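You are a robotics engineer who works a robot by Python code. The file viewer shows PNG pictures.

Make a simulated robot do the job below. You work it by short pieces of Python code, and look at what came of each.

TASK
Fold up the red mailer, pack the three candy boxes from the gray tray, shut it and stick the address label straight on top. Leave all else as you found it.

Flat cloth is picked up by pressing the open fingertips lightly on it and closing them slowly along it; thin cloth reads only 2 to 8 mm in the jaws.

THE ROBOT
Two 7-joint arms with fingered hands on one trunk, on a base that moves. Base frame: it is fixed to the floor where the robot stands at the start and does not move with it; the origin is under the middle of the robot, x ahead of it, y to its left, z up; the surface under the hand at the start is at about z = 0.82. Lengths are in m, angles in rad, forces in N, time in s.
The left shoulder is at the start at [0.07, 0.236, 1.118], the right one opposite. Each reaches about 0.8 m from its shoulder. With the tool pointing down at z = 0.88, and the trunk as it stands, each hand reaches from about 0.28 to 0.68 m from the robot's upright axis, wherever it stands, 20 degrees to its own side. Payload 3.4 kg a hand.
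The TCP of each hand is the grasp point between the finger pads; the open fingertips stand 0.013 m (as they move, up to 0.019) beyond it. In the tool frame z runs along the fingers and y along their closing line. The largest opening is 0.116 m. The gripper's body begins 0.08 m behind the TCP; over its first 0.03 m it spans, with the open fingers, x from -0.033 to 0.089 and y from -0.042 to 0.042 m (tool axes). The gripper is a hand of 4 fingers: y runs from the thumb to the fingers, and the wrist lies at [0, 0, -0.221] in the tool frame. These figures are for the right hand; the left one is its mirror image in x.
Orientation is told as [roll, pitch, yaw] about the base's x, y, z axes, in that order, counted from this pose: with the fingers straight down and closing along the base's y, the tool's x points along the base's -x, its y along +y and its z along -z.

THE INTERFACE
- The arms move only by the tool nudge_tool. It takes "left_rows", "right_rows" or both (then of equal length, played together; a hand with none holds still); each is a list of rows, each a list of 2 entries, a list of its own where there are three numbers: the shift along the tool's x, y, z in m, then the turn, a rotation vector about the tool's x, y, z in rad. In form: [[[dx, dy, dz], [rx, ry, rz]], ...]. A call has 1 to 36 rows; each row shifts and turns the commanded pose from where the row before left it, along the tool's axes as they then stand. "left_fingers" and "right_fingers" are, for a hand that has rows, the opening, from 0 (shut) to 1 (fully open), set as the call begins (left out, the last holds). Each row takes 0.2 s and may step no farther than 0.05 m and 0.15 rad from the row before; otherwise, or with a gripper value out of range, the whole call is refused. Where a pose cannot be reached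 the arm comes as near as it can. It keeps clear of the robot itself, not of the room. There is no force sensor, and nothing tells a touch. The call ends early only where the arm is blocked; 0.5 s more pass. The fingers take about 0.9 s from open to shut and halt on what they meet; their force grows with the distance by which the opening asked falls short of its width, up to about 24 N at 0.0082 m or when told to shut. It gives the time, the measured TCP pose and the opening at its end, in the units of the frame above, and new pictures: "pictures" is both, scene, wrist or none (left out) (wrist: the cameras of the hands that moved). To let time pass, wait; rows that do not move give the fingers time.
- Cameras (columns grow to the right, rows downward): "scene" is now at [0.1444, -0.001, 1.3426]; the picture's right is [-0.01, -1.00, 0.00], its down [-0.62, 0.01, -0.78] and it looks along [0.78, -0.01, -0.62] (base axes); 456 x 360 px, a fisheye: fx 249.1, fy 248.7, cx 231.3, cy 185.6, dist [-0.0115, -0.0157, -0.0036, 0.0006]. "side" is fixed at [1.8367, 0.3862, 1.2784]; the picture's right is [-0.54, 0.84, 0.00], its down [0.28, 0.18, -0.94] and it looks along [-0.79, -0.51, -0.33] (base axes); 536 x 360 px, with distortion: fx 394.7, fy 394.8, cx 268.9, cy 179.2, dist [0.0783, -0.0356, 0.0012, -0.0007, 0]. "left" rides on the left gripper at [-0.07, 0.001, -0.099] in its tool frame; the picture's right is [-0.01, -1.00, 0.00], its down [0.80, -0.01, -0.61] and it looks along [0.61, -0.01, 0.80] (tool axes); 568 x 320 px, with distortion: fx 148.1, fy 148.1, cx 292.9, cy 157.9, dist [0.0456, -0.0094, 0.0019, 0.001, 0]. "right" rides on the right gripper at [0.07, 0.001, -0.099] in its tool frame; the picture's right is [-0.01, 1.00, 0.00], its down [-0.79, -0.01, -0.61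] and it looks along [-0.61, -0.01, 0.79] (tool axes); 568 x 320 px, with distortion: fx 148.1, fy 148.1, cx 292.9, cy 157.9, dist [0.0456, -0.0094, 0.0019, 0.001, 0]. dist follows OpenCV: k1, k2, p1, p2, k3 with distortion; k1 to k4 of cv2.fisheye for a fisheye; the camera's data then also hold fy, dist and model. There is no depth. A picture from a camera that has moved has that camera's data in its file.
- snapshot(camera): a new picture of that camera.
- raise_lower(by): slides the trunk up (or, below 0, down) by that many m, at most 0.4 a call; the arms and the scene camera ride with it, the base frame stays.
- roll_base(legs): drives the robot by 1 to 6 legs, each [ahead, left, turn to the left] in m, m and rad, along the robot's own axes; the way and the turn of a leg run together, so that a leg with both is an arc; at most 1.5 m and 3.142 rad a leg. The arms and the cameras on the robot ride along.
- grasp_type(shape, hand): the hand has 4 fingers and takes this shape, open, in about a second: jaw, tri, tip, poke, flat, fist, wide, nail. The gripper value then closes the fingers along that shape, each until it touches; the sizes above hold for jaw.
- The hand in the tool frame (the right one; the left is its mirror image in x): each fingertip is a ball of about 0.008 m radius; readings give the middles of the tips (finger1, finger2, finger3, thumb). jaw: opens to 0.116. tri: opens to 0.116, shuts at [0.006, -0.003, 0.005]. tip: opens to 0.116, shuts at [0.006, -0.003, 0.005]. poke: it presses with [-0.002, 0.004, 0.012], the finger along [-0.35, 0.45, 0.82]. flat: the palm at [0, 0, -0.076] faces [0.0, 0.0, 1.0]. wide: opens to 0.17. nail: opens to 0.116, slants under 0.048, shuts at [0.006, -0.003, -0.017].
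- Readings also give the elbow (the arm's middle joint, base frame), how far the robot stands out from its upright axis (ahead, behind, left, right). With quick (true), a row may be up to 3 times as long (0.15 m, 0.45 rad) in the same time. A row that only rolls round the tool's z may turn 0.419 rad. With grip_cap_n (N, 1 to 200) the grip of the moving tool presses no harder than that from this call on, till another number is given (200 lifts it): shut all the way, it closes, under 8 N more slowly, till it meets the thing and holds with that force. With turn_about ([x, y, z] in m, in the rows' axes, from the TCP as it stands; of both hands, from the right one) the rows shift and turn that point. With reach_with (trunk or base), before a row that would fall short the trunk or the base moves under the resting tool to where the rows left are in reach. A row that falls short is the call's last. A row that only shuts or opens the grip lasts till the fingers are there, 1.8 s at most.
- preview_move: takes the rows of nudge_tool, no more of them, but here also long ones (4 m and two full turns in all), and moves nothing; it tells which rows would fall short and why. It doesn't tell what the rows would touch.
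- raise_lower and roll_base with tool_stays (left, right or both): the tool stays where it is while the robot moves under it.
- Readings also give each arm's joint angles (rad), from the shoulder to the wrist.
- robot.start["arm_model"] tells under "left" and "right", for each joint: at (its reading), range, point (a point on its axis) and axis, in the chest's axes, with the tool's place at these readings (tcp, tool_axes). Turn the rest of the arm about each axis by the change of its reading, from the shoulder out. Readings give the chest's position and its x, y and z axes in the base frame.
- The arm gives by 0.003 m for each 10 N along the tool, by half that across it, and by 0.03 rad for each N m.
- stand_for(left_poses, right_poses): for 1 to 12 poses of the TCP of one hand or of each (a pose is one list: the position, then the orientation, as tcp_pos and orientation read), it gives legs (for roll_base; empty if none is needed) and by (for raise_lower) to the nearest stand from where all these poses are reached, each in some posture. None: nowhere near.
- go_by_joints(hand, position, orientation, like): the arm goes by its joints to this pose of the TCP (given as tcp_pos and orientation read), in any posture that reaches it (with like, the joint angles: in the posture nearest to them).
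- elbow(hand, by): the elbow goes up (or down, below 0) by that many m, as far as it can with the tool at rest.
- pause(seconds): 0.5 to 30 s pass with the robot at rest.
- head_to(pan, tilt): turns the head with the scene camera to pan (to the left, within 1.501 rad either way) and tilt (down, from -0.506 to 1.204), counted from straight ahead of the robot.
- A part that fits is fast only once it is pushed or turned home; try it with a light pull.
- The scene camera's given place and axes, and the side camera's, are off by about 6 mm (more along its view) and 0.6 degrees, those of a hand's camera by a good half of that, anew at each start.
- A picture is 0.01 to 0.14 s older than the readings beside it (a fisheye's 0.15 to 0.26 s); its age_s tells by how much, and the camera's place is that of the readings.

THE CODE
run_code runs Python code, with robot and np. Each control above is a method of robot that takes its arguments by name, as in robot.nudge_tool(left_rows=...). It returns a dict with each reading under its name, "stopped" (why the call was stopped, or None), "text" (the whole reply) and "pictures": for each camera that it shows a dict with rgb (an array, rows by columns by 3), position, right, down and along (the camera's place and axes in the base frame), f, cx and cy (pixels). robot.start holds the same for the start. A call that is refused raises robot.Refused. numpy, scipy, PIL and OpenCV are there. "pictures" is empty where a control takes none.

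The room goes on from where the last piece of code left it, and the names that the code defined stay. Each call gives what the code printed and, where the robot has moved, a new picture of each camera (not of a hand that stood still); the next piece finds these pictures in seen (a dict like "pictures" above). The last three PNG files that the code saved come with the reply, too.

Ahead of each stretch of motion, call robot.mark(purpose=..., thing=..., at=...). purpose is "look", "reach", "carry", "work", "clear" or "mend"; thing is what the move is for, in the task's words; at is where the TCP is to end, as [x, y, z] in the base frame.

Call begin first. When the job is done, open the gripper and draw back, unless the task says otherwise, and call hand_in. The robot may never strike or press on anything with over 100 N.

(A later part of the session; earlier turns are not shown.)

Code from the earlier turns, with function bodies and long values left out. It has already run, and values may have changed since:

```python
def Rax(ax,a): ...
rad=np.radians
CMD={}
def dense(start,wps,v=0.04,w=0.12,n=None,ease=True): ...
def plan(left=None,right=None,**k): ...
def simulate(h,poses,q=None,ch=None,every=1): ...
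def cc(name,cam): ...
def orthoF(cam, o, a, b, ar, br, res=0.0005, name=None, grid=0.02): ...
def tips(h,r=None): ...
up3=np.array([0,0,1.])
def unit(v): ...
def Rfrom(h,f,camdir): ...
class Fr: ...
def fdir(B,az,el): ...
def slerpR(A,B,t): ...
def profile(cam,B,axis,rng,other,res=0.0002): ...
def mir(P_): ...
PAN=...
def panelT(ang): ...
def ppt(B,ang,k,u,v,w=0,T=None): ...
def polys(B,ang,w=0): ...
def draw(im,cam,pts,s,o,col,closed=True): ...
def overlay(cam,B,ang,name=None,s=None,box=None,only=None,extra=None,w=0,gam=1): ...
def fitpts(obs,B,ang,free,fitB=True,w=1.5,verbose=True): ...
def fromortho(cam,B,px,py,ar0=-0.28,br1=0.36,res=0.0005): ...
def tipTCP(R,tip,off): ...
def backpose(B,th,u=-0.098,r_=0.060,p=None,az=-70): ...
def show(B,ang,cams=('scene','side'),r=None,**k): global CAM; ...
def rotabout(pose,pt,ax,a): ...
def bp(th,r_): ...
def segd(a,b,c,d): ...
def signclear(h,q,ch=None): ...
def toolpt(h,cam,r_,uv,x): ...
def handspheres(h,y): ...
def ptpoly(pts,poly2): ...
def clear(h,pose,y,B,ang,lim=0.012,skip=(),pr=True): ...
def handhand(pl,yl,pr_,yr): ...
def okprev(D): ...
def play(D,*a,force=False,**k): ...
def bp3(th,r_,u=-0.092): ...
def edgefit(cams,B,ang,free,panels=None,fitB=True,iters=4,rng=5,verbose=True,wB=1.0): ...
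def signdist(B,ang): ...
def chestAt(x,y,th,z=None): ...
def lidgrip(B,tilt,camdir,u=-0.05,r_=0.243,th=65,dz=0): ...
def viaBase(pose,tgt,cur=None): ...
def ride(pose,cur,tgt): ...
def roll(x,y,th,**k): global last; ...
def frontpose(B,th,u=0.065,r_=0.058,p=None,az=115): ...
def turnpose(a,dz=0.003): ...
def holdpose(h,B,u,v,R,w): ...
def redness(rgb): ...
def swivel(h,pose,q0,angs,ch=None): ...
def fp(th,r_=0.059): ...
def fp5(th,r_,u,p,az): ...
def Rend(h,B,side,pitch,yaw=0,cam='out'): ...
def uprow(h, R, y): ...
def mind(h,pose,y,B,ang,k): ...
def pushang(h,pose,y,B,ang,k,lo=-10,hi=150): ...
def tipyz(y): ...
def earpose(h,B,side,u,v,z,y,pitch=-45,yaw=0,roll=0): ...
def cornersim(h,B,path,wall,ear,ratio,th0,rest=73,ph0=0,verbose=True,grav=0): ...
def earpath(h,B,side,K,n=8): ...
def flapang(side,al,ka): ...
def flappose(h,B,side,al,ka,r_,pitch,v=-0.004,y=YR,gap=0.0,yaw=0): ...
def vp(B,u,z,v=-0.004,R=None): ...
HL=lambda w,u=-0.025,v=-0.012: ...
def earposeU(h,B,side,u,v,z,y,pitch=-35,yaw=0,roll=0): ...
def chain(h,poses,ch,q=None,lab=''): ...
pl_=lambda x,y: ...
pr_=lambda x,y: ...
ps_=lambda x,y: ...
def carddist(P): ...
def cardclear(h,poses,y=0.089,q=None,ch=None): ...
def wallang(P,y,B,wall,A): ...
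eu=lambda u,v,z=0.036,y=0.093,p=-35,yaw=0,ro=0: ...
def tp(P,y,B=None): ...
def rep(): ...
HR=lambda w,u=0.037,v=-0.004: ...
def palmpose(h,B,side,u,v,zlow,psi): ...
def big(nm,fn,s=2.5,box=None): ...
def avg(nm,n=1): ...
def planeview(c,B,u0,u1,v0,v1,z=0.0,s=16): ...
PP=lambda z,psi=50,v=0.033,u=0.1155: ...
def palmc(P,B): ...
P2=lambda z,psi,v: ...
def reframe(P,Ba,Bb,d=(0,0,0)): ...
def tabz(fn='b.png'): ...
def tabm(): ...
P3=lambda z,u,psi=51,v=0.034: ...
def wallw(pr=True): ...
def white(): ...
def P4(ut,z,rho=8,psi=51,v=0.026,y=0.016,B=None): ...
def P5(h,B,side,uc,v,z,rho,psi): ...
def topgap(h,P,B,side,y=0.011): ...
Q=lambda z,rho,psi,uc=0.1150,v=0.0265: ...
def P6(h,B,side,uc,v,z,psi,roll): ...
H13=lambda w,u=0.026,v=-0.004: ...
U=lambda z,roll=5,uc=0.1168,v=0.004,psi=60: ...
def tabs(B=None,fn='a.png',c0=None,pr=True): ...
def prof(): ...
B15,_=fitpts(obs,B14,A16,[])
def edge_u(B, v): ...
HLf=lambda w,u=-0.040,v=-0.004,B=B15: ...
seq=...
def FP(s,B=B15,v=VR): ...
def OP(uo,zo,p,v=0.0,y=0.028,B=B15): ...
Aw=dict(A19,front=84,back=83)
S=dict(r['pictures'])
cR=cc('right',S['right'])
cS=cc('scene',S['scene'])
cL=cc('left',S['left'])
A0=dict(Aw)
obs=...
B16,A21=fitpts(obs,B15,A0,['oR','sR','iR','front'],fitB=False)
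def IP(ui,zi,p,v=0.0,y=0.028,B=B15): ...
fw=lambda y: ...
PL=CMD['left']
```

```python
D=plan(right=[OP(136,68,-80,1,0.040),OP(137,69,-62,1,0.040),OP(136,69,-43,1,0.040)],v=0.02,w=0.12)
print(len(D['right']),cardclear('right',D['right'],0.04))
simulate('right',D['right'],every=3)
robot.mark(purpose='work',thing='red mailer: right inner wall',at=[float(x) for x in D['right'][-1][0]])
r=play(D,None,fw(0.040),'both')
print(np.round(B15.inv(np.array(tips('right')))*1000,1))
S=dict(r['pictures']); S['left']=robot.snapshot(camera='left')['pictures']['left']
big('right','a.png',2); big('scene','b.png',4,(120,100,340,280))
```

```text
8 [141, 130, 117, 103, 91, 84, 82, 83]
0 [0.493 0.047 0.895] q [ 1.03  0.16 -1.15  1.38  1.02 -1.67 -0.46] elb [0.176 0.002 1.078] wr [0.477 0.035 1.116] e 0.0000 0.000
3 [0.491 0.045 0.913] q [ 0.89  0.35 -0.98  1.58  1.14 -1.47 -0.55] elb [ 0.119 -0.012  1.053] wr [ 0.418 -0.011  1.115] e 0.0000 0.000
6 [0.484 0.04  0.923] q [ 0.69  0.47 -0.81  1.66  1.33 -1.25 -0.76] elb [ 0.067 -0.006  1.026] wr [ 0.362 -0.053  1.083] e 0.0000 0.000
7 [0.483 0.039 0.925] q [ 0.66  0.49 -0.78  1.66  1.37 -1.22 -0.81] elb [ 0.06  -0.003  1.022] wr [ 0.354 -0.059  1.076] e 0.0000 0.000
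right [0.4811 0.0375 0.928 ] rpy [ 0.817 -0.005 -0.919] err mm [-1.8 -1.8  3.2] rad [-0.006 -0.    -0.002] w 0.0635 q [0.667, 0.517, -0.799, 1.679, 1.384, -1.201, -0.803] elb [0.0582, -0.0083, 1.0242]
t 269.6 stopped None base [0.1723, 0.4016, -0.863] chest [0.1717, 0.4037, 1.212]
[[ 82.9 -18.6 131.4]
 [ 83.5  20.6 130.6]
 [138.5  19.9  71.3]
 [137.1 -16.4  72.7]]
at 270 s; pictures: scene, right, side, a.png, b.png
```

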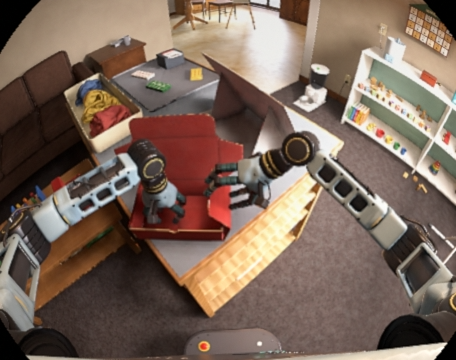

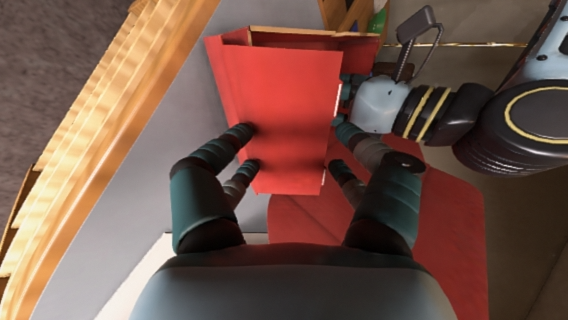

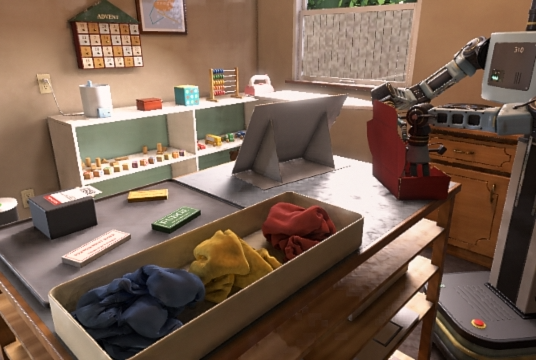

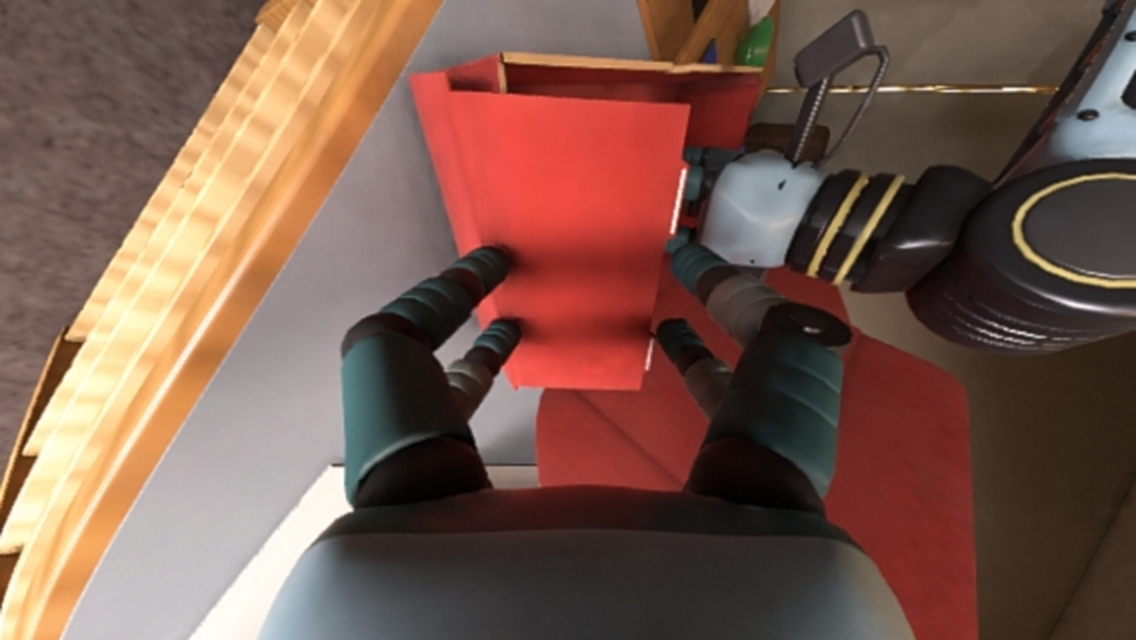

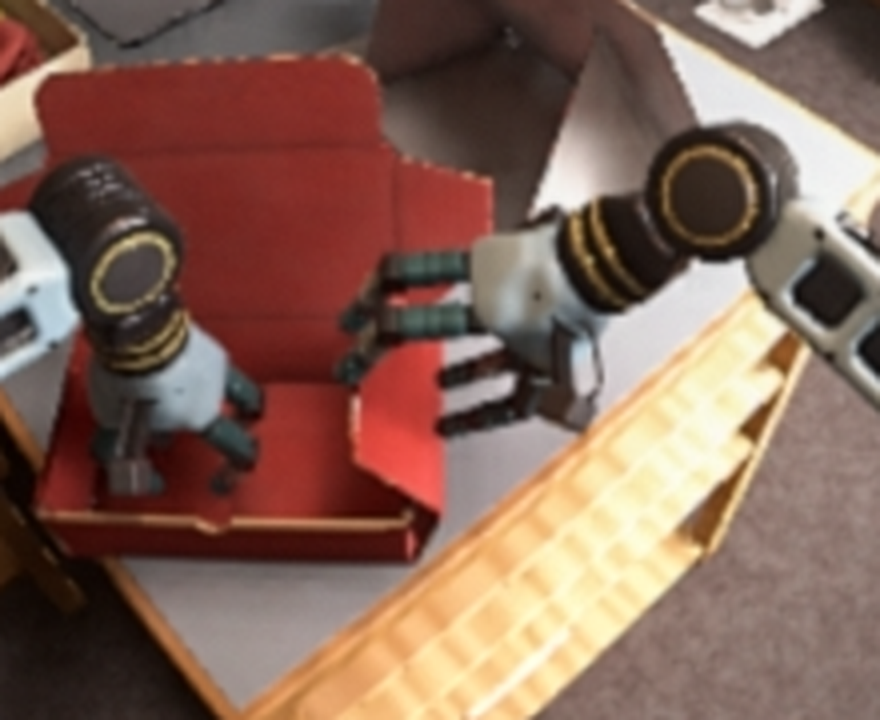

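```python
cR=cc('right',S['right']); cS=cc('scene',S['scene']); cL=cc('left',S['left'])
obs=[(cR,'iR',(261,-65.5,-1.5),(344.5,52)),(cR,'iR',(261,65.5,-1.5),(320.5,194.5)),(cR,'iR',(194.6,-68.5,-1.5),(225,45)),(cR,'oR',(187.5,-72.5,-1.5),(205,38)),(cR,'iR',(194.6,68.5,-1.5),(259,193.5)),
     (cR,'front',(115.6,-139.4,0),(250.5,28)),(cS,'iR',(261,-65.5,-1.5),(120+353/4,100+462/4))]
_,A22=fitpts(obs,B15,A21,['oR','sR','iR','front'],fitB=False)
B16,A22b=fitpts(obs,B15,A21,['oR','sR','iR','front'],fitB=True)
overlay(cR,B15,A22,'a.png',box=(170,0,420,230)); big('left','b.png',2.5)
T=panelT(A22)
for k,u in (('oR',187.5),('iR',194.6),('iR',261)): print(k,u,np.round(B15.inv(ppt(B15,A22,k,u,0,0,T))*1000,1))
```

```text
c [0.5712 0.1082 0.8235] a -142.53 {'oR': np.float64(74.1), 'sR': np.float64(59.3), 'iR': np.float64(-2.4), 'front': np.float64(84.3)} res [[-6.2, 3.1], [-3.4, 1.2], [1.2, 4.0], [5.1, 2.1], [0.6, 2.0], [-4.6, 0.9], [1.6, -2.0]]
c [0.5718 0.1138 0.8235] a -141.5 {'oR': np.float64(72.2), 'sR': np.float64(53.7), 'iR': np.float64(2.9), 'front': np.float64(85.6)} res [[-5.0, -1.7], [-2.1, 0.6], [-0.2, 0.6], [4.3, -1.4], [1.8, -0.1], [-1.2, 0.2], [2.5, -1.4]]
a.png box (170, 0, 420, 230) s 4.348
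oR 187.5 [137.8  -0.   64.3]
iR 194.6 [132.9  -0.   69.4]
iR 261 [ 89.3  -0.  119.5]
at 270 s; pictures: a.png, b.png
```

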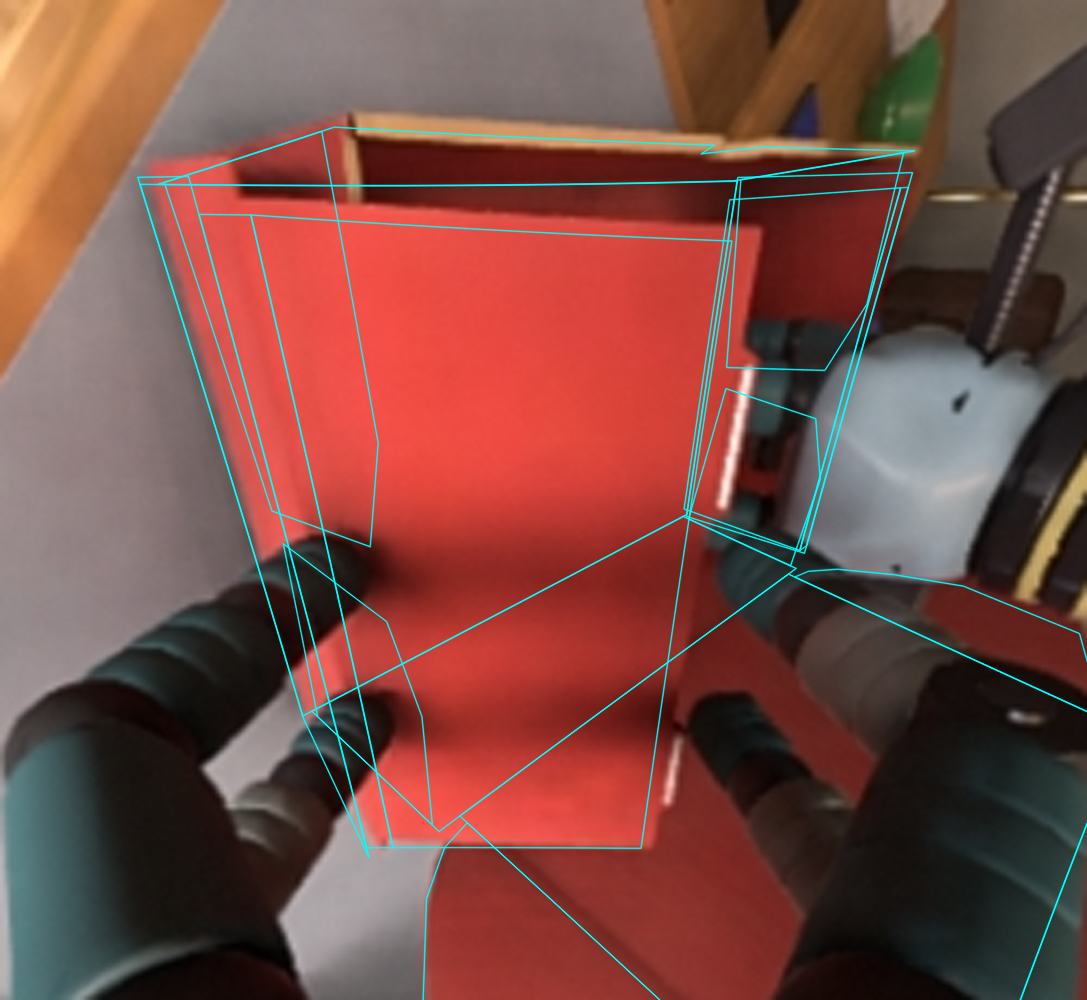

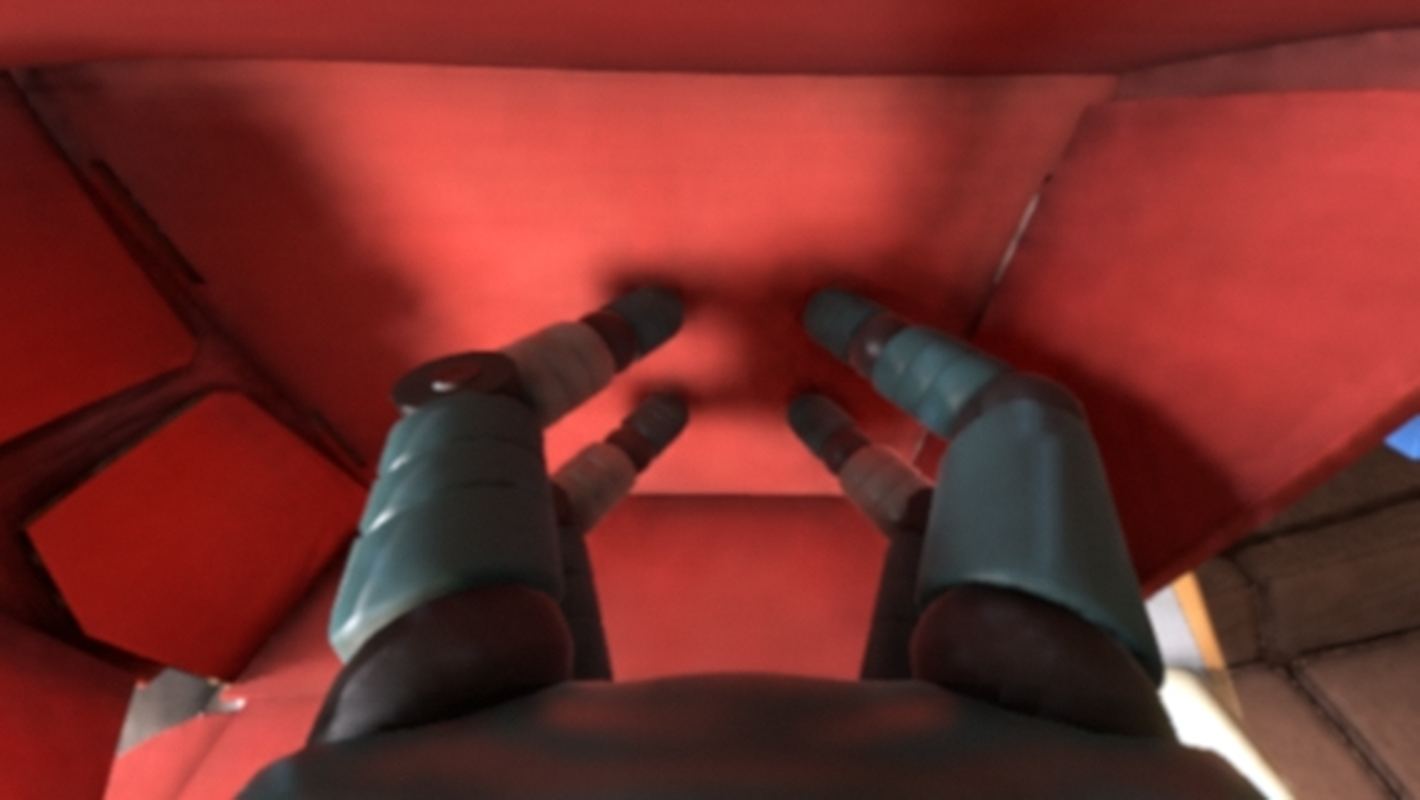

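```python
obs=[(cR,'iR',(261,-65.5,-1.5),(344.5,52)),(cR,'iR',(261,65.5,-1.5),(320.5,194.5)),(cR,'sR',(187.5,-68.5,-1.5),(224.7,44.8)),(cR,'oR',(187.5,-72.5,-1.5),(222.4,35.6)),(cR,'oR',(119.1,-72.5,-1.5),(204.5,37.5)),(cR,'iR',(194.6,68.5,-1.5),(259,193.5)),
     (cR,'front',(115.6,-139.4,0),(250.5,28)),(cS,'iR',(261,-65.5,-1.5),(120+353/4,100+462/4))]
B16,A22b=fitpts(obs,B15,A21,['oR','sR','iR','front'],fitB=True)
print(B15.inv(B16.c)*1000)
T=panelT(A22b)
for k,u in (('oR',187.5),('iR',194.6),('iR',261)): print(k,u,np.round(B15.inv(ppt(B16,A22b,k,u,0,0,T))*1000,1))
D=plan(right=[OP(123,72,-25,1,0.040)],v=0.012,w=0.10)
print(len(D['right']),cardclear('right',D['right'],0.04))
simulate('right',D['right'],every=3)
clear('right',D['right'][-1],0.04,B15,A22b)
```

```text
c [0.5736 0.1107 0.8235] a -143.21 {'oR': np.float64(77.0), 'sR': np.float64(8.5), 'iR': np.float64(47.1), 'front': np.float64(85.3)} res [[-0.2, -0.4], [-1.1, 0.0], [-0.2, -0.4], [0.0, 0.1], [-1.0, 0.1], [2.2, 1.9], [1.1, -0.2], [-0.1, -1.7]]
[-3.44049894 -0.47709818  0.        ]
oR 187.5 [131.   -2.1  65.1]
iR 194.6 [131.6  -2.1  72.2]
iR 261 [ 86.6  -1.5 121.1]
5 [84, 87, 91, 95, 97]
0 [0.483 0.039 0.926] q [ 0.65  0.51 -0.78  1.66  1.42 -1.18 -0.84] elb [ 0.055 -0.002  1.023] wr [ 0.35  -0.063  1.07 ] e 0.0000 0.000
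3 [0.484 0.04  0.933] q [ 0.52  0.5  -0.66  1.62  1.61 -1.1  -1.07] elb [0.04  0.016 1.003] wr [ 0.328 -0.079  1.034] e 0.0000 0.000
4 [0.484 0.04  0.934] q [ 0.5   0.49 -0.64  1.6   1.64 -1.09 -1.11] elb [0.039 0.02  1.   ] wr [ 0.325 -0.082  1.027] e 0.0000 0.000
   right eBR: tipb- 4, distb- 9 | eFR: tipc- 5, distc- 10 | oR: distb- -1, distc- -1, tipb- 4, tipc- 4 | sR: distc- -7, distb- -7, tipb- 2, tipc- 2 | iR: distc- -7, distb- -7, tipb- -0, tipc- -0
at 270 s; pictures: none, as the robot has not moved
```

```python
def circ(cam,P,r=0.008):
    d=unit(P-np.array(cam['position'])); a=unit(np.cross(d,up3)); b=np.cross(d,a)
    return [P+r*(np.cos(t)*a+np.sin(t)*b) for t in np.linspace(0,2*np.pi,24)]
overlay(cR,B16,A22b,'a.png',box=(170,0,420,230),only=('oR','sR','iR','front','floor'),extra=[circ(cR,p) for p in tips('right')]);
overlay(cL,B16,A22b,'b.png',box=(0,0,568,320),only=('eFR','eBR','front','floor','back'),extra=[circ(cL,p) for p in tips('left')]);
```

```text
a.png box (170, 0, 420, 230) s 4.348
b.png box (0, 0, 568, 320) s 2.641
at 270 s; pictures: a.png, b.png
```

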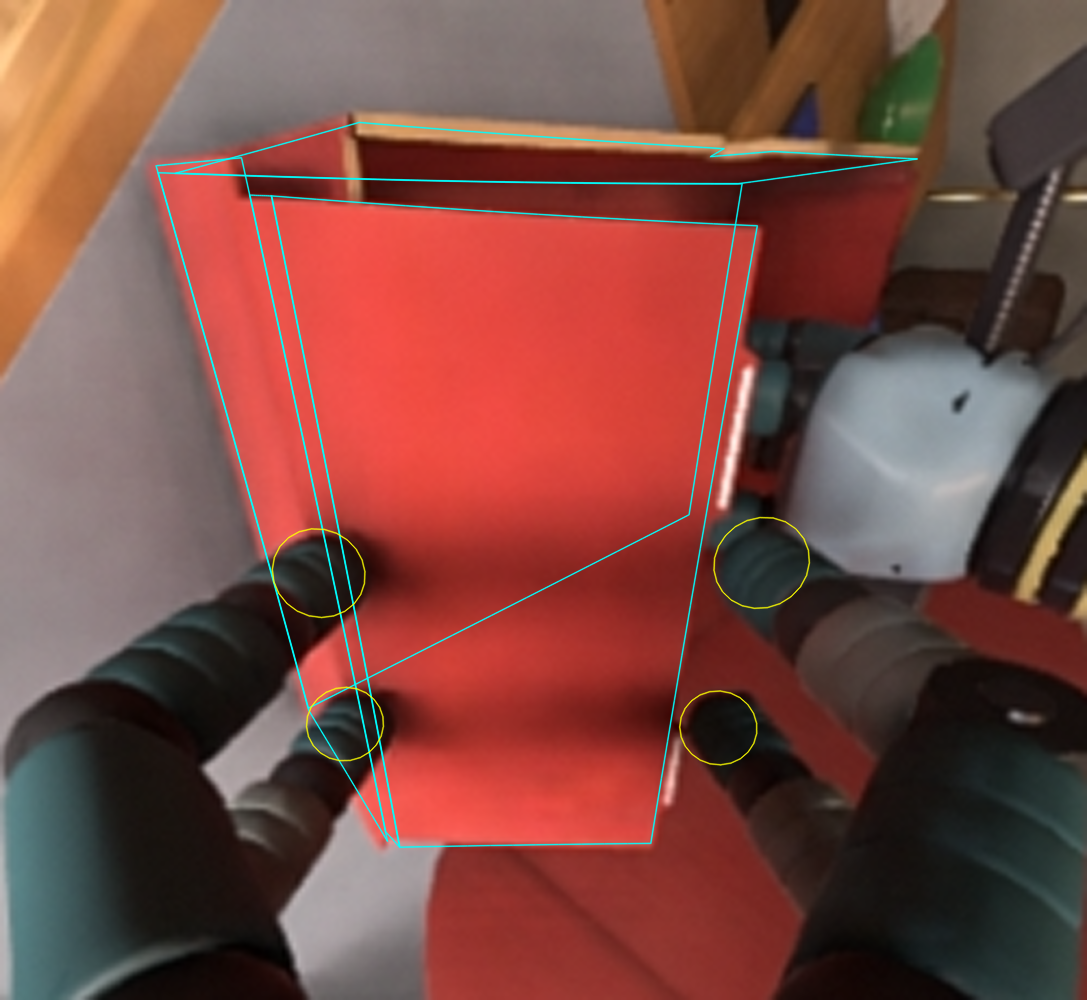

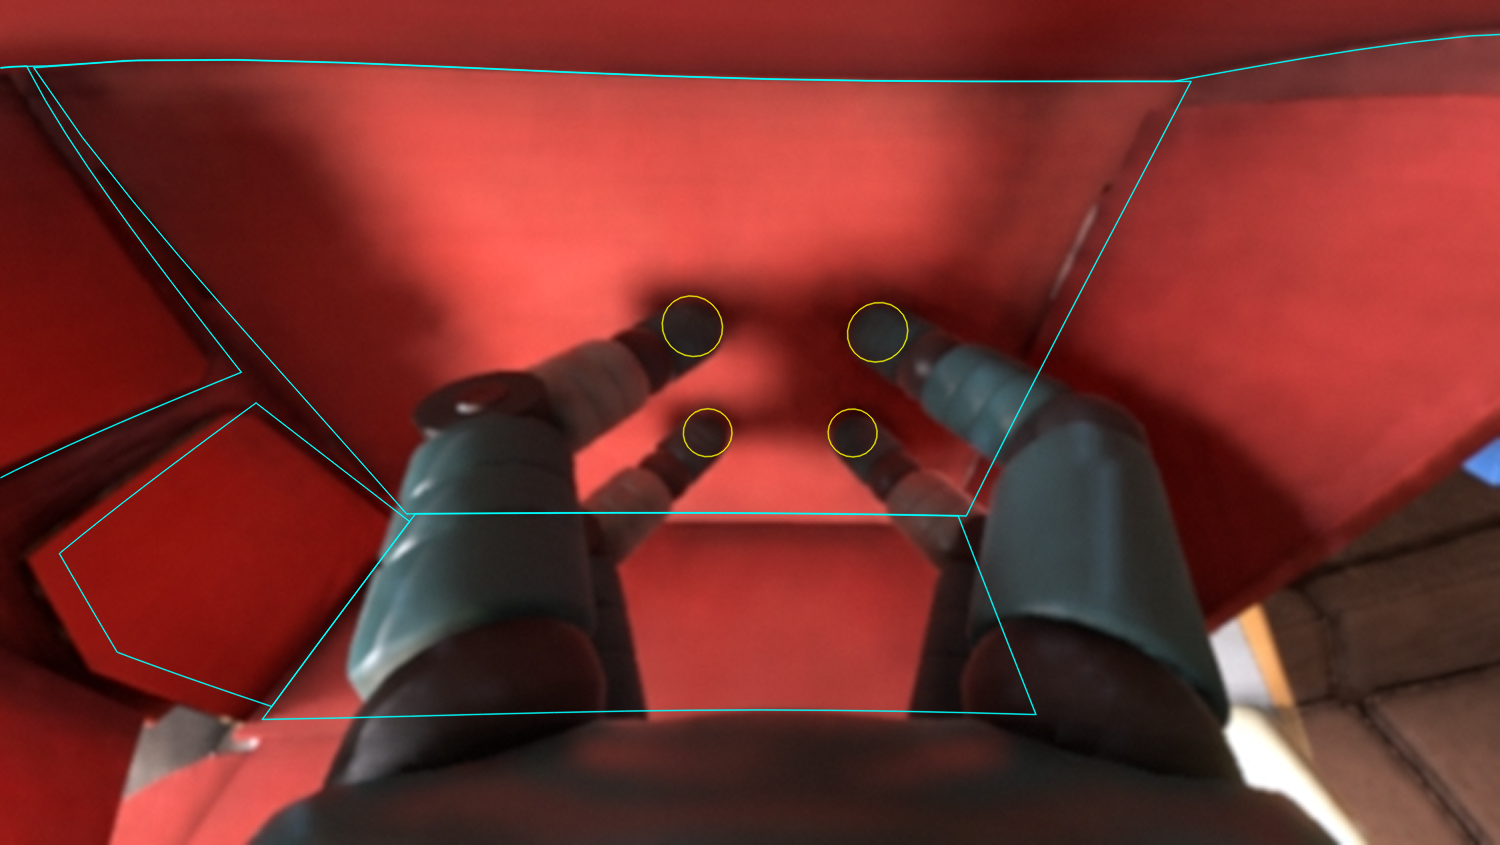

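```python
D=plan(right=[OP(134,69,-39,1,0.040,B16),OP(129,65,-38,1,0.040,B16)],v=0.008,w=0.10)
print(len(D['right']))
robot.mark(purpose='work',thing='red mailer: right side wall',at=[float(x) for x in D['right'][-1][0]])
r=play(D,None,fw(0.040),'both')
print(np.round(B16.inv(np.array(tips('right')))*1000,1))
S=dict(r['pictures']); S['left']=robot.snapshot(camera='left')['pictures']['left']
A23=dict(A22b); A23.update(oR=89)
cR=cc('right',S['right']); overlay(cR,B16,A23,'a.png',box=(170,0,420,230),only=('oR','sR','iR','front','floor'),extra=[circ(cR,p) for p in tips('right')]);
big('left','b.png',2)
```

```text
2
right [0.4877 0.0417 0.9287] rpy [ 0.908 -0.007 -0.93 ] err mm [-0.1 -3.6  5.9] rad [-0.005 -0.005 -0.001] w 0.0606 q [0.613, 0.513, -0.768, 1.682, 1.428, -1.136, -0.853] elb [0.054, -0.0029, 1.0175]
t 270.9 stopped None base [0.1723, 0.4016, -0.863] chest [0.1722, 0.4023, 1.212]
[[ 81.1 -16.3 134.8]
 [ 81.6  22.9 134. ]
 [129.9  23.3  73.2]
 [128.8 -14.7  73.2]]
a.png box (170, 0, 420, 230) s 4.348
at 271 s; pictures: scene, right, side, a.png, b.png
```

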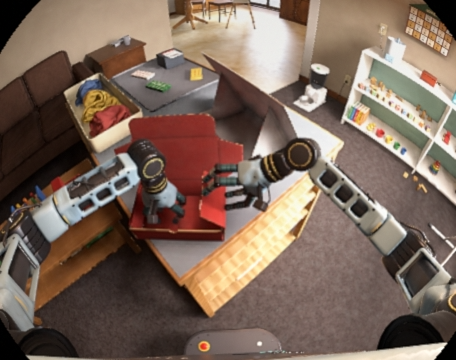

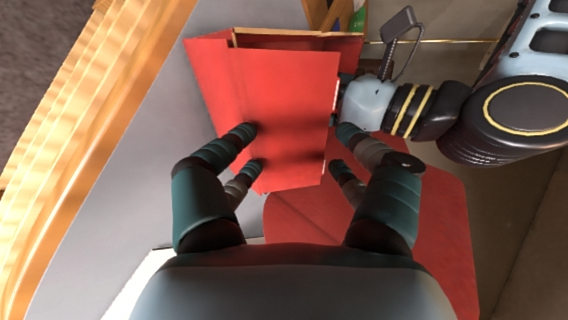

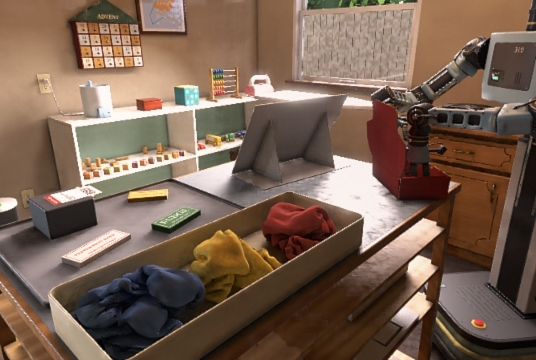

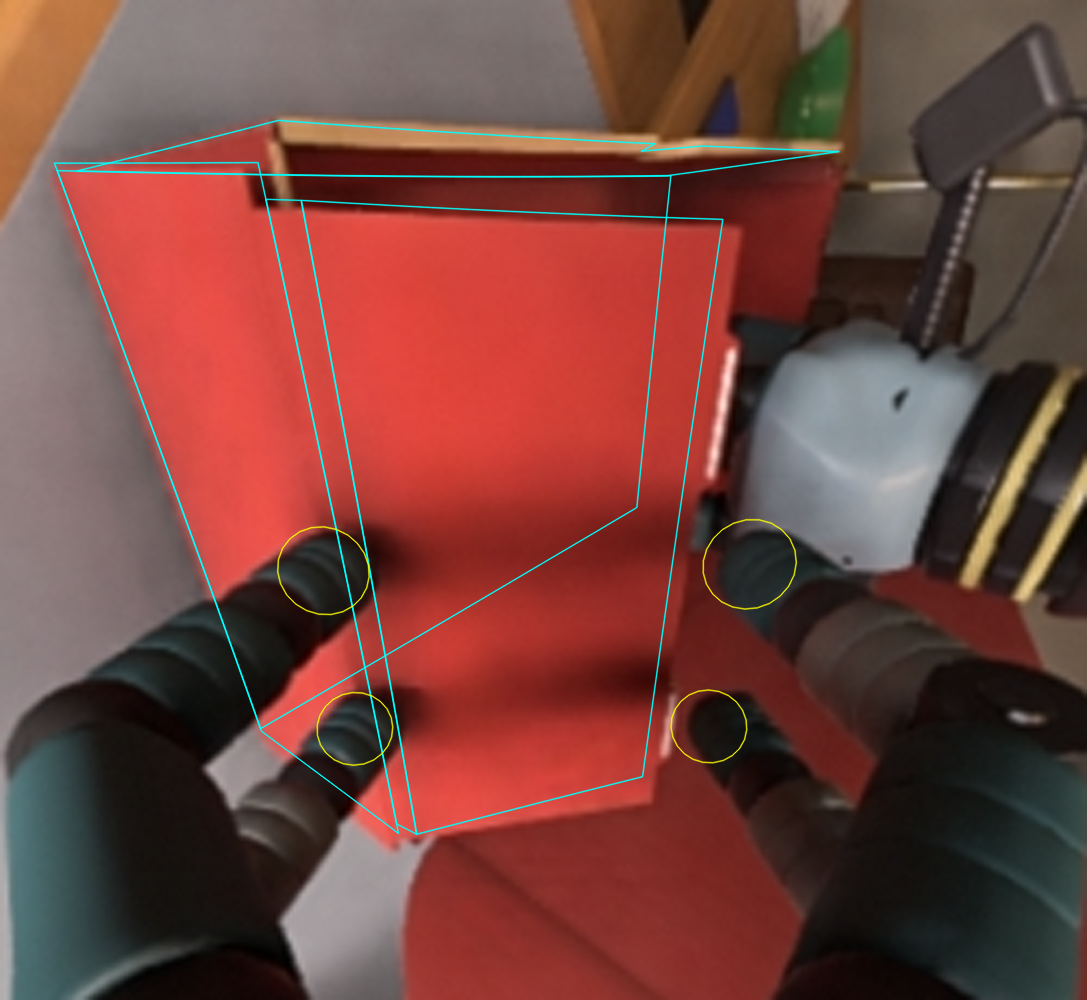

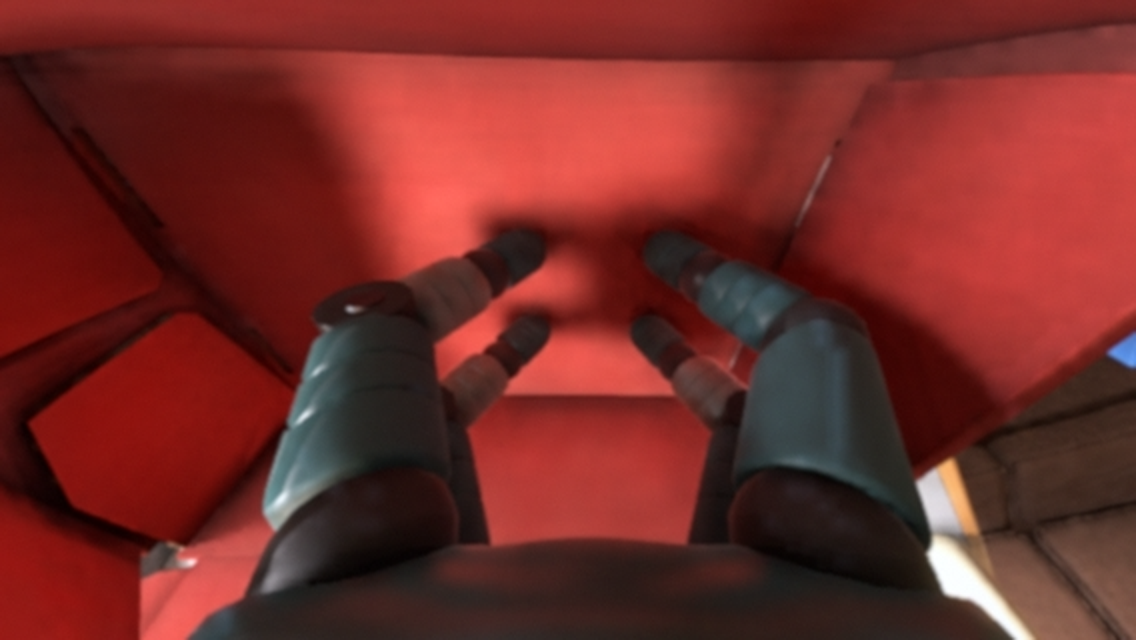

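```python
cS=cc('scene',S['scene'])
px=lambda x,y,s=4.348,o=(170,0):(x/s+o[0],y/s+o[1])
obs=[(cR,'iR',(261,-65.5,-1.5),px(740,228)),(cR,'iR',(261,65.5,-1.5),px(652,801)),(cR,'sR',(187.5,-68.5,-1.5),px(253,206)),(cR,'oR',(187.5,-72.5,-1.5),px(243,170)),(cR,'oR',(119.1,-72.5,-1.5),px(55,165)),
     (cR,'front',(115.6,-139.4,0),px(275,130)),(cR,'oR',(187.5,72.5,-1.5),px(395,848))]
B17,A24=fitpts(obs,B16,A23,['oR','sR','iR','front'],fitB=True)
print(B16.inv(B17.c)*1000)
T=panelT(A24)
pts=[B16.inv(ppt(B17,A24,k,u,0,0,T))*1000 for k,u in (('oR',187.5),('iR',194.6),('iR',261))]
print(np.round(pts,1))
d=unit(pts[2]-pts[1]); n=np.array([d[2],0,-d[0]])
for t in B16.inv(np.array(tips('right')))*1000: print('r %.1f n %.1f'%((t-pts[1])@d,(t-pts[1])@n))
```

```text
c [0.5748 0.1101 0.8235] a -143.27 {'oR': np.float64(87.8), 'sR': np.float64(12.0), 'iR': np.float64(38.6), 'front': np.float64(85.2)} res [[0.4, 0.2], [-0.6, -0.2], [-0.1, 0.2], [-0.0, 0.1], [-1.2, 0.8], [1.0, -0.2], [-1.2, -2.0]]
[-0.53160494  1.21618314  0.        ]
[[121.2   1.1  66.8]
 [120.    1.1  73.8]
 [ 70.3   1.1 117.9]]
r 69.5 n 19.9
r 68.7 n 19.5
r -7.8 n 6.1
r -7.0 n 5.3
at 271 s; pictures: none, as the robot has not moved
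```

```python
B17=Fr((B16.c[:2]+B17.c[:2])/2,B16.a,B16.c[2])
y_=0.030
W=[OP(132,74,-65,1,y_,B17),OP(132.5,73,-82,1,y_,B17),OP(133,64,-90,1,y_,B17),OP(133.5,46,-90,1,y_,B17)]
P0=OP(133,73,-42,1,y_,B17)
D={'right':[P0]+dense(P0,W,v=0.010,w=0.11)}
print(len(D['right']),[handhand(CMD['left'],0.028,p,y_)[0] for p in D['right']])
robot.mark(purpose='work',thing='red mailer: right inner wall',at=[float(x) for x in D['right'][-1][0]])
r=play(D,None,fw(y_),'both')
print(np.round(B17.inv(np.array(tips('right')))*1000,1))
S=dict(r['pictures']); S['left']=robot.snapshot(camera='left')['pictures']['left']
A25=dict(A24); A25.update(oR=87,sR=67,iR=67)
cR=cc('right',S['right']); overlay(cR,B17,A25,'a.png',box=(130,0,460,260),only=('oR','sR','iR','front','floor','back'),extra=[circ(cR,p) for p in tips('right')]);
big('left','b.png',2); big('scene','c.png',4,(120,100,340,280))
```

```text
12 [0.079, 0.076, 0.072, 0.068, 0.063, 0.058, 0.052, 0.044, 0.037, 0.035, 0.033, 0.031]
STOPPED time_s: 273.9
left_tcp_pos: [0.6045, 0.1299, 0.8362]
left_orientation: [0.0, 0.006, 2.223]
left_gripper_width: 0.0382
left_shape: wide
left_fingertips: [[-0.0198, 0.0249, 0.0043], [0.019, 0.0256, 0.0042], [0.0189, -0.0252, 0.0043], [-0.0174, -0.0271, 0.0039]]
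left_joint angles: [0.988, 0.62, -1.265, 1.58, 1.098, -1.515, -0.724]
left_elbow: [0.6379, 0.4352, 1.0805]
right_tcp_pos: [0.4974, 0.0452, 0.9031]
right_orientation: [-0.008, -0.014, -0.928]
right_gripper_width: 0.0432
right_shape: wide
right_fingertips: [[0.0195, 0.0298, 0.0048], [-0.0185, 0.03, 0.0044], [-0.0191, -0.0303, 0.0043], [0.019, -0.0319, 0.0059]]
right_joint angles: [1.079, 0.112, -1.196, 1.349, 0.998, -1.735, -0.417]
right_elbow: [0.196, 0.0057, 1.0867]
right joints allow a turn about the tool's z of: [3.84, -2.618]
trunk travel left (down, up): [-0.715, 0.225]
robot x, y, heading: [0.1723, 0.4016, -0.863]
stands out: [0.534, 0.263, 0.446, 0.309]
chest position: [0.1757, 0.4009, 1.2115]
chest axes: [[0.6467, -0.7627, -0.0017], [0.7627, 0.6467, -0.0007], [0.0016, -0.0008, 1.0]]
head pan, tilt: [-0.051, 0.918]
stopped in row 12 (right hand): the arm was blocked; the commanded pose is now the measured one
left [0.6045 0.1299 0.8362] rpy [0.    0.006 2.223] err mm [ 4.  -5.8 10.7] rad [-0.005 -0.004 -0.002] w 0.0382 q [0.988, 0.62, -1.265, 1.58, 1.098, -1.515, -0.724] elb [0.6379, 0.4352, 1.0805]
right [0.4974 0.0452 0.9031] rpy [-0.008 -0.014 -0.928] err mm [ 5.5 -2.4 30. ] rad [-0.016 -0.002  0.001] w 0.0432 q [1.079, 0.112, -1.196, 1.349, 0.998, -1.735, -0.417] elb [0.196, 0.0057, 1.0867]
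t 273.9 stopped stopped in row 12 (right hand): the arm was blocked; the commanded pose is now the measured one base [0.1723, 0.4016, -0.863] chest [0.1757, 0.4009, 1.2115]
[[ 70.8 -13.2  74.3]
 [ 70.6  24.8  75.2]
 [130.8  25.4  75.8]
 [132.5 -12.7  73.7]]
a.png box (130, 0, 460, 260) s 3.846
at 274 s; pictures: scene, right, left, side, a.png, b.png, c.png
```

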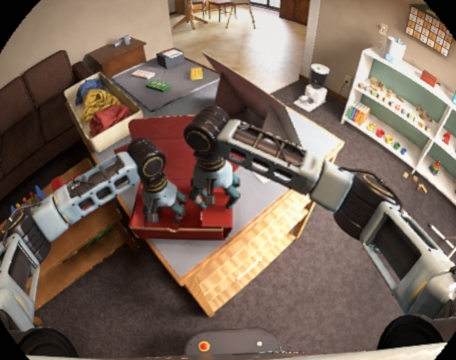

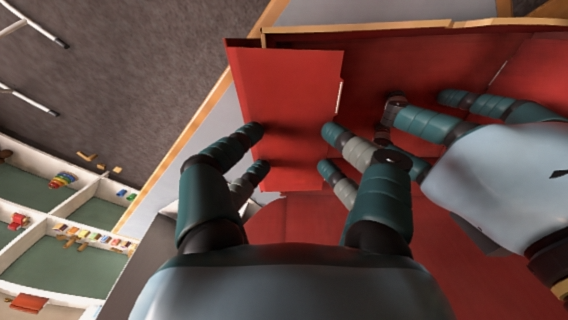

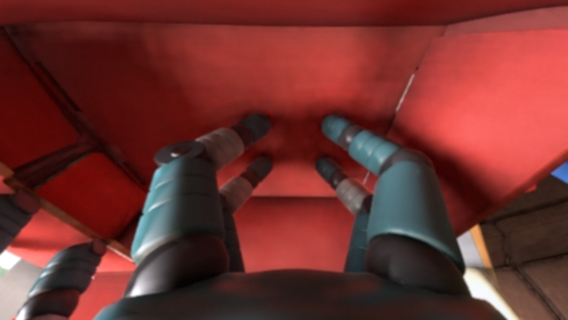

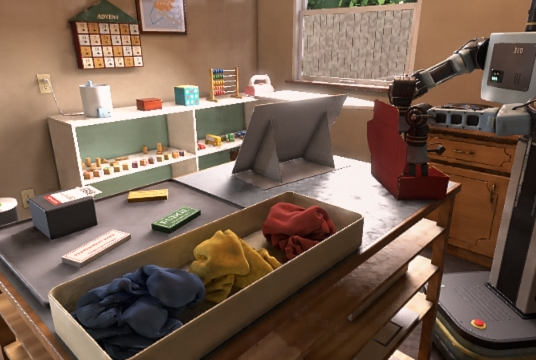

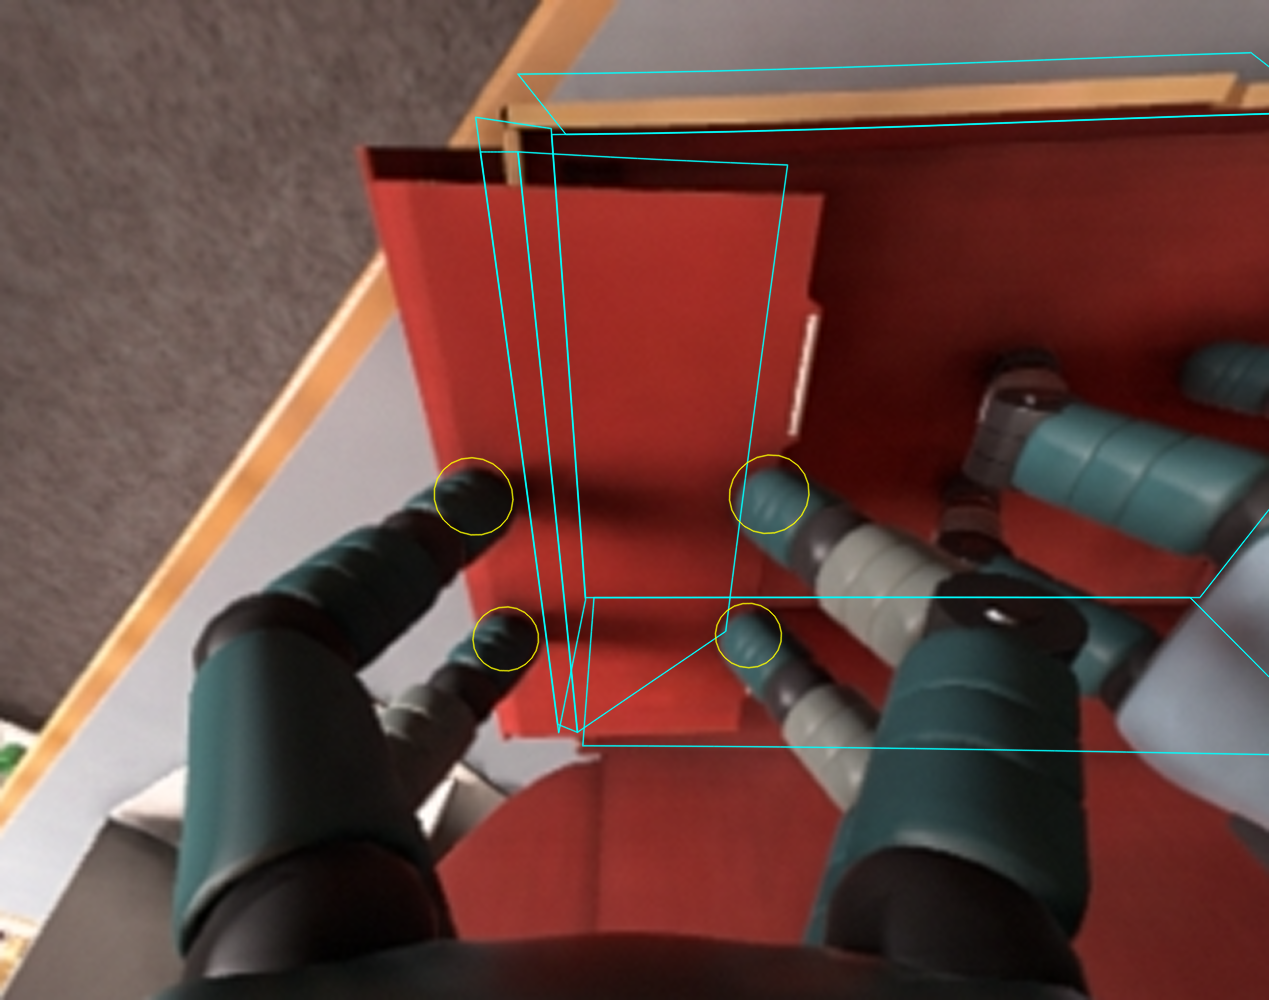

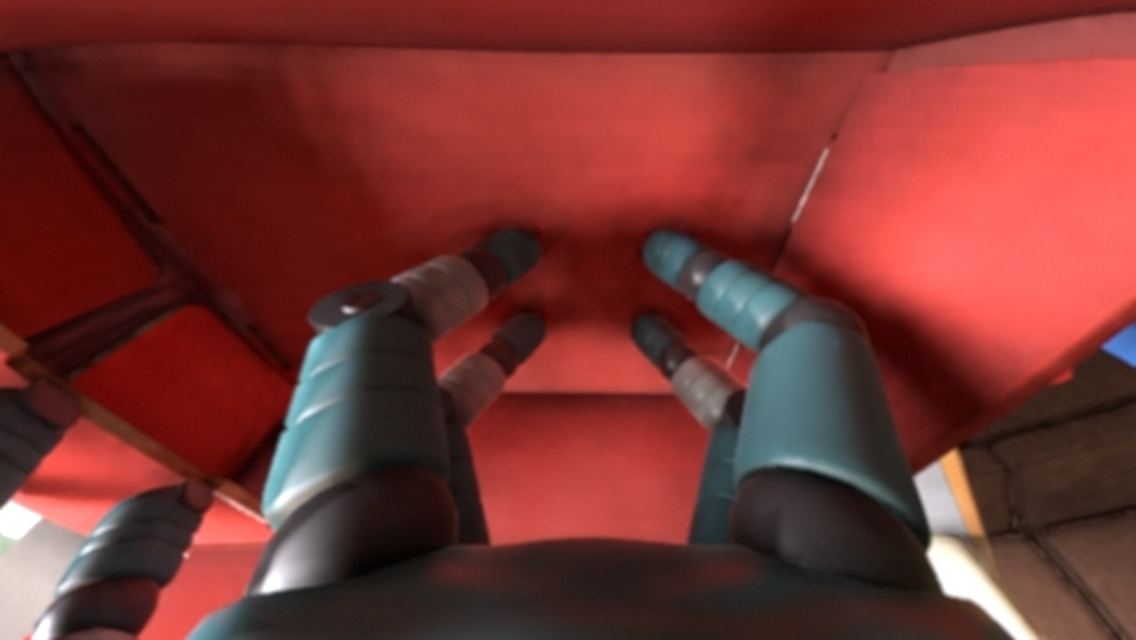

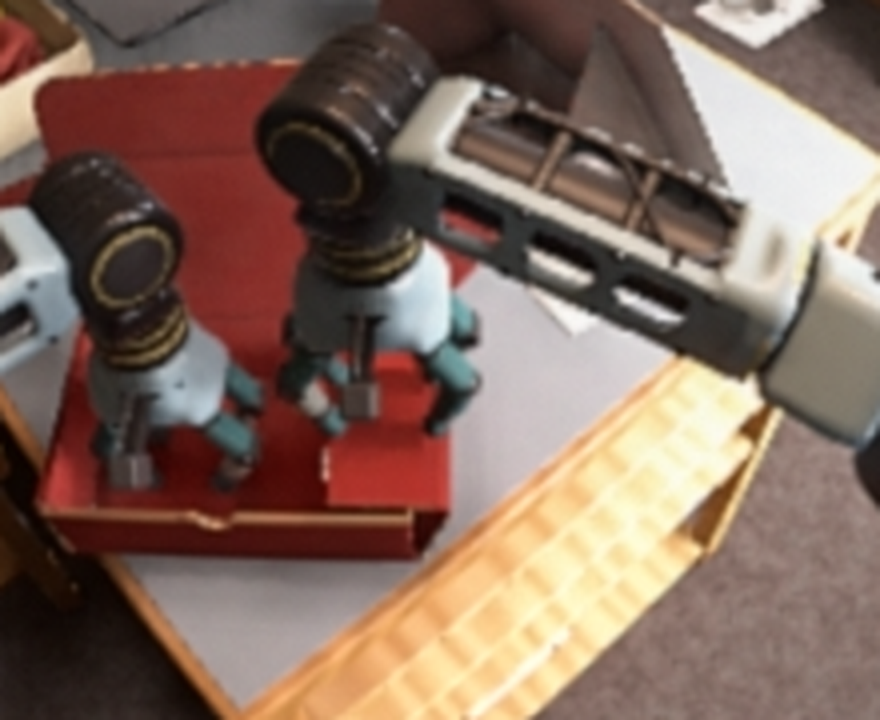

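```python
print(B17.inv(CMD['left'][0])*1000, B17.inv(CMD['right'][0])*1000)
px=lambda x,y,s=3.846,o=(130,0):(x/s+o[0],y/s+o[1])
obs=[(cR,'iR',(261,-65.5,-1.5),px(823,196)),(cR,'iR',(261,65.5,-1.5),px(739,730)),(cR,'sR',(187.5,-68.5,-1.5),px(368,181)),(cR,'oR',(187.5,-72.5,-1.5),px(358,147)),
     (cR,'front',(115.6,-139.4,0),px(512,115)),(cR,'oR',(187.5,72.5,-1.5),px(504,740)),(cR,'iR',(194.6,-68.5,-1.5),px(410,182)),(cR,'back',(115.6,139.4,0),px(583,750))]
A25.update(oR=73,sR=60,iR=50)
B18,A26=fitpts(obs,B17,A25,['oR','sR','iR'],fitB=True)
print(B17.inv(B18.c)*1000)
T=panelT(A26)
pts=[B18.inv(ppt(B18,A26,k,u,0,0,T))*1000 for k,u in (('oR',187.5),('iR',194.6),('iR',261))]
print(np.round(pts,1))
d=unit(pts[2]-pts[1]); n=np.array([d[2],0,-d[0]])
for t in B18.inv(np.array(tips('right')))*1000: print(t.round(1),'r %.1f n %.1f'%((t-pts[1])@d,(t-pts[1])@n))
cL=cc('left',S['left']); overlay(cL,B18,A26,'b.png',box=(0,0,568,320),only=('eFR','eBR','front','floor','back','iR'));
```

```text
[-36.24941316  -4.56371828   2.        ] [100.52812303   6.21056775  79.6       ]
c [0.5753 0.108  0.8235] a -142.55 {'oR': np.float64(72.2), 'sR': np.float64(92.3), 'iR': np.float64(13.8)} res [[0.3, 0.2], [-0.0, -0.2], [0.3, 0.6], [0.3, 1.1], [-0.3, -1.5], [-0.5, -2.5], [-0.2, 0.4], [-0.1, 0.2]]
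[0.56648086 2.56464958 0.        ]
[[140.    0.   63.6]
 [133.1  -0.   65.5]
 [ 66.7  -0.   67.5]]
[ 70.  -16.6  74.3] r 63.3 n 6.9
[70.2 21.4 75.2] r 63.1 n 7.8
[130.5  21.3  75.8] r 2.9 n 10.2
[131.7 -16.8  73.7] r 1.6 n 8.1
b.png box (0, 0, 568, 320) s 2.641
at 274 s; pictures: b.png
```

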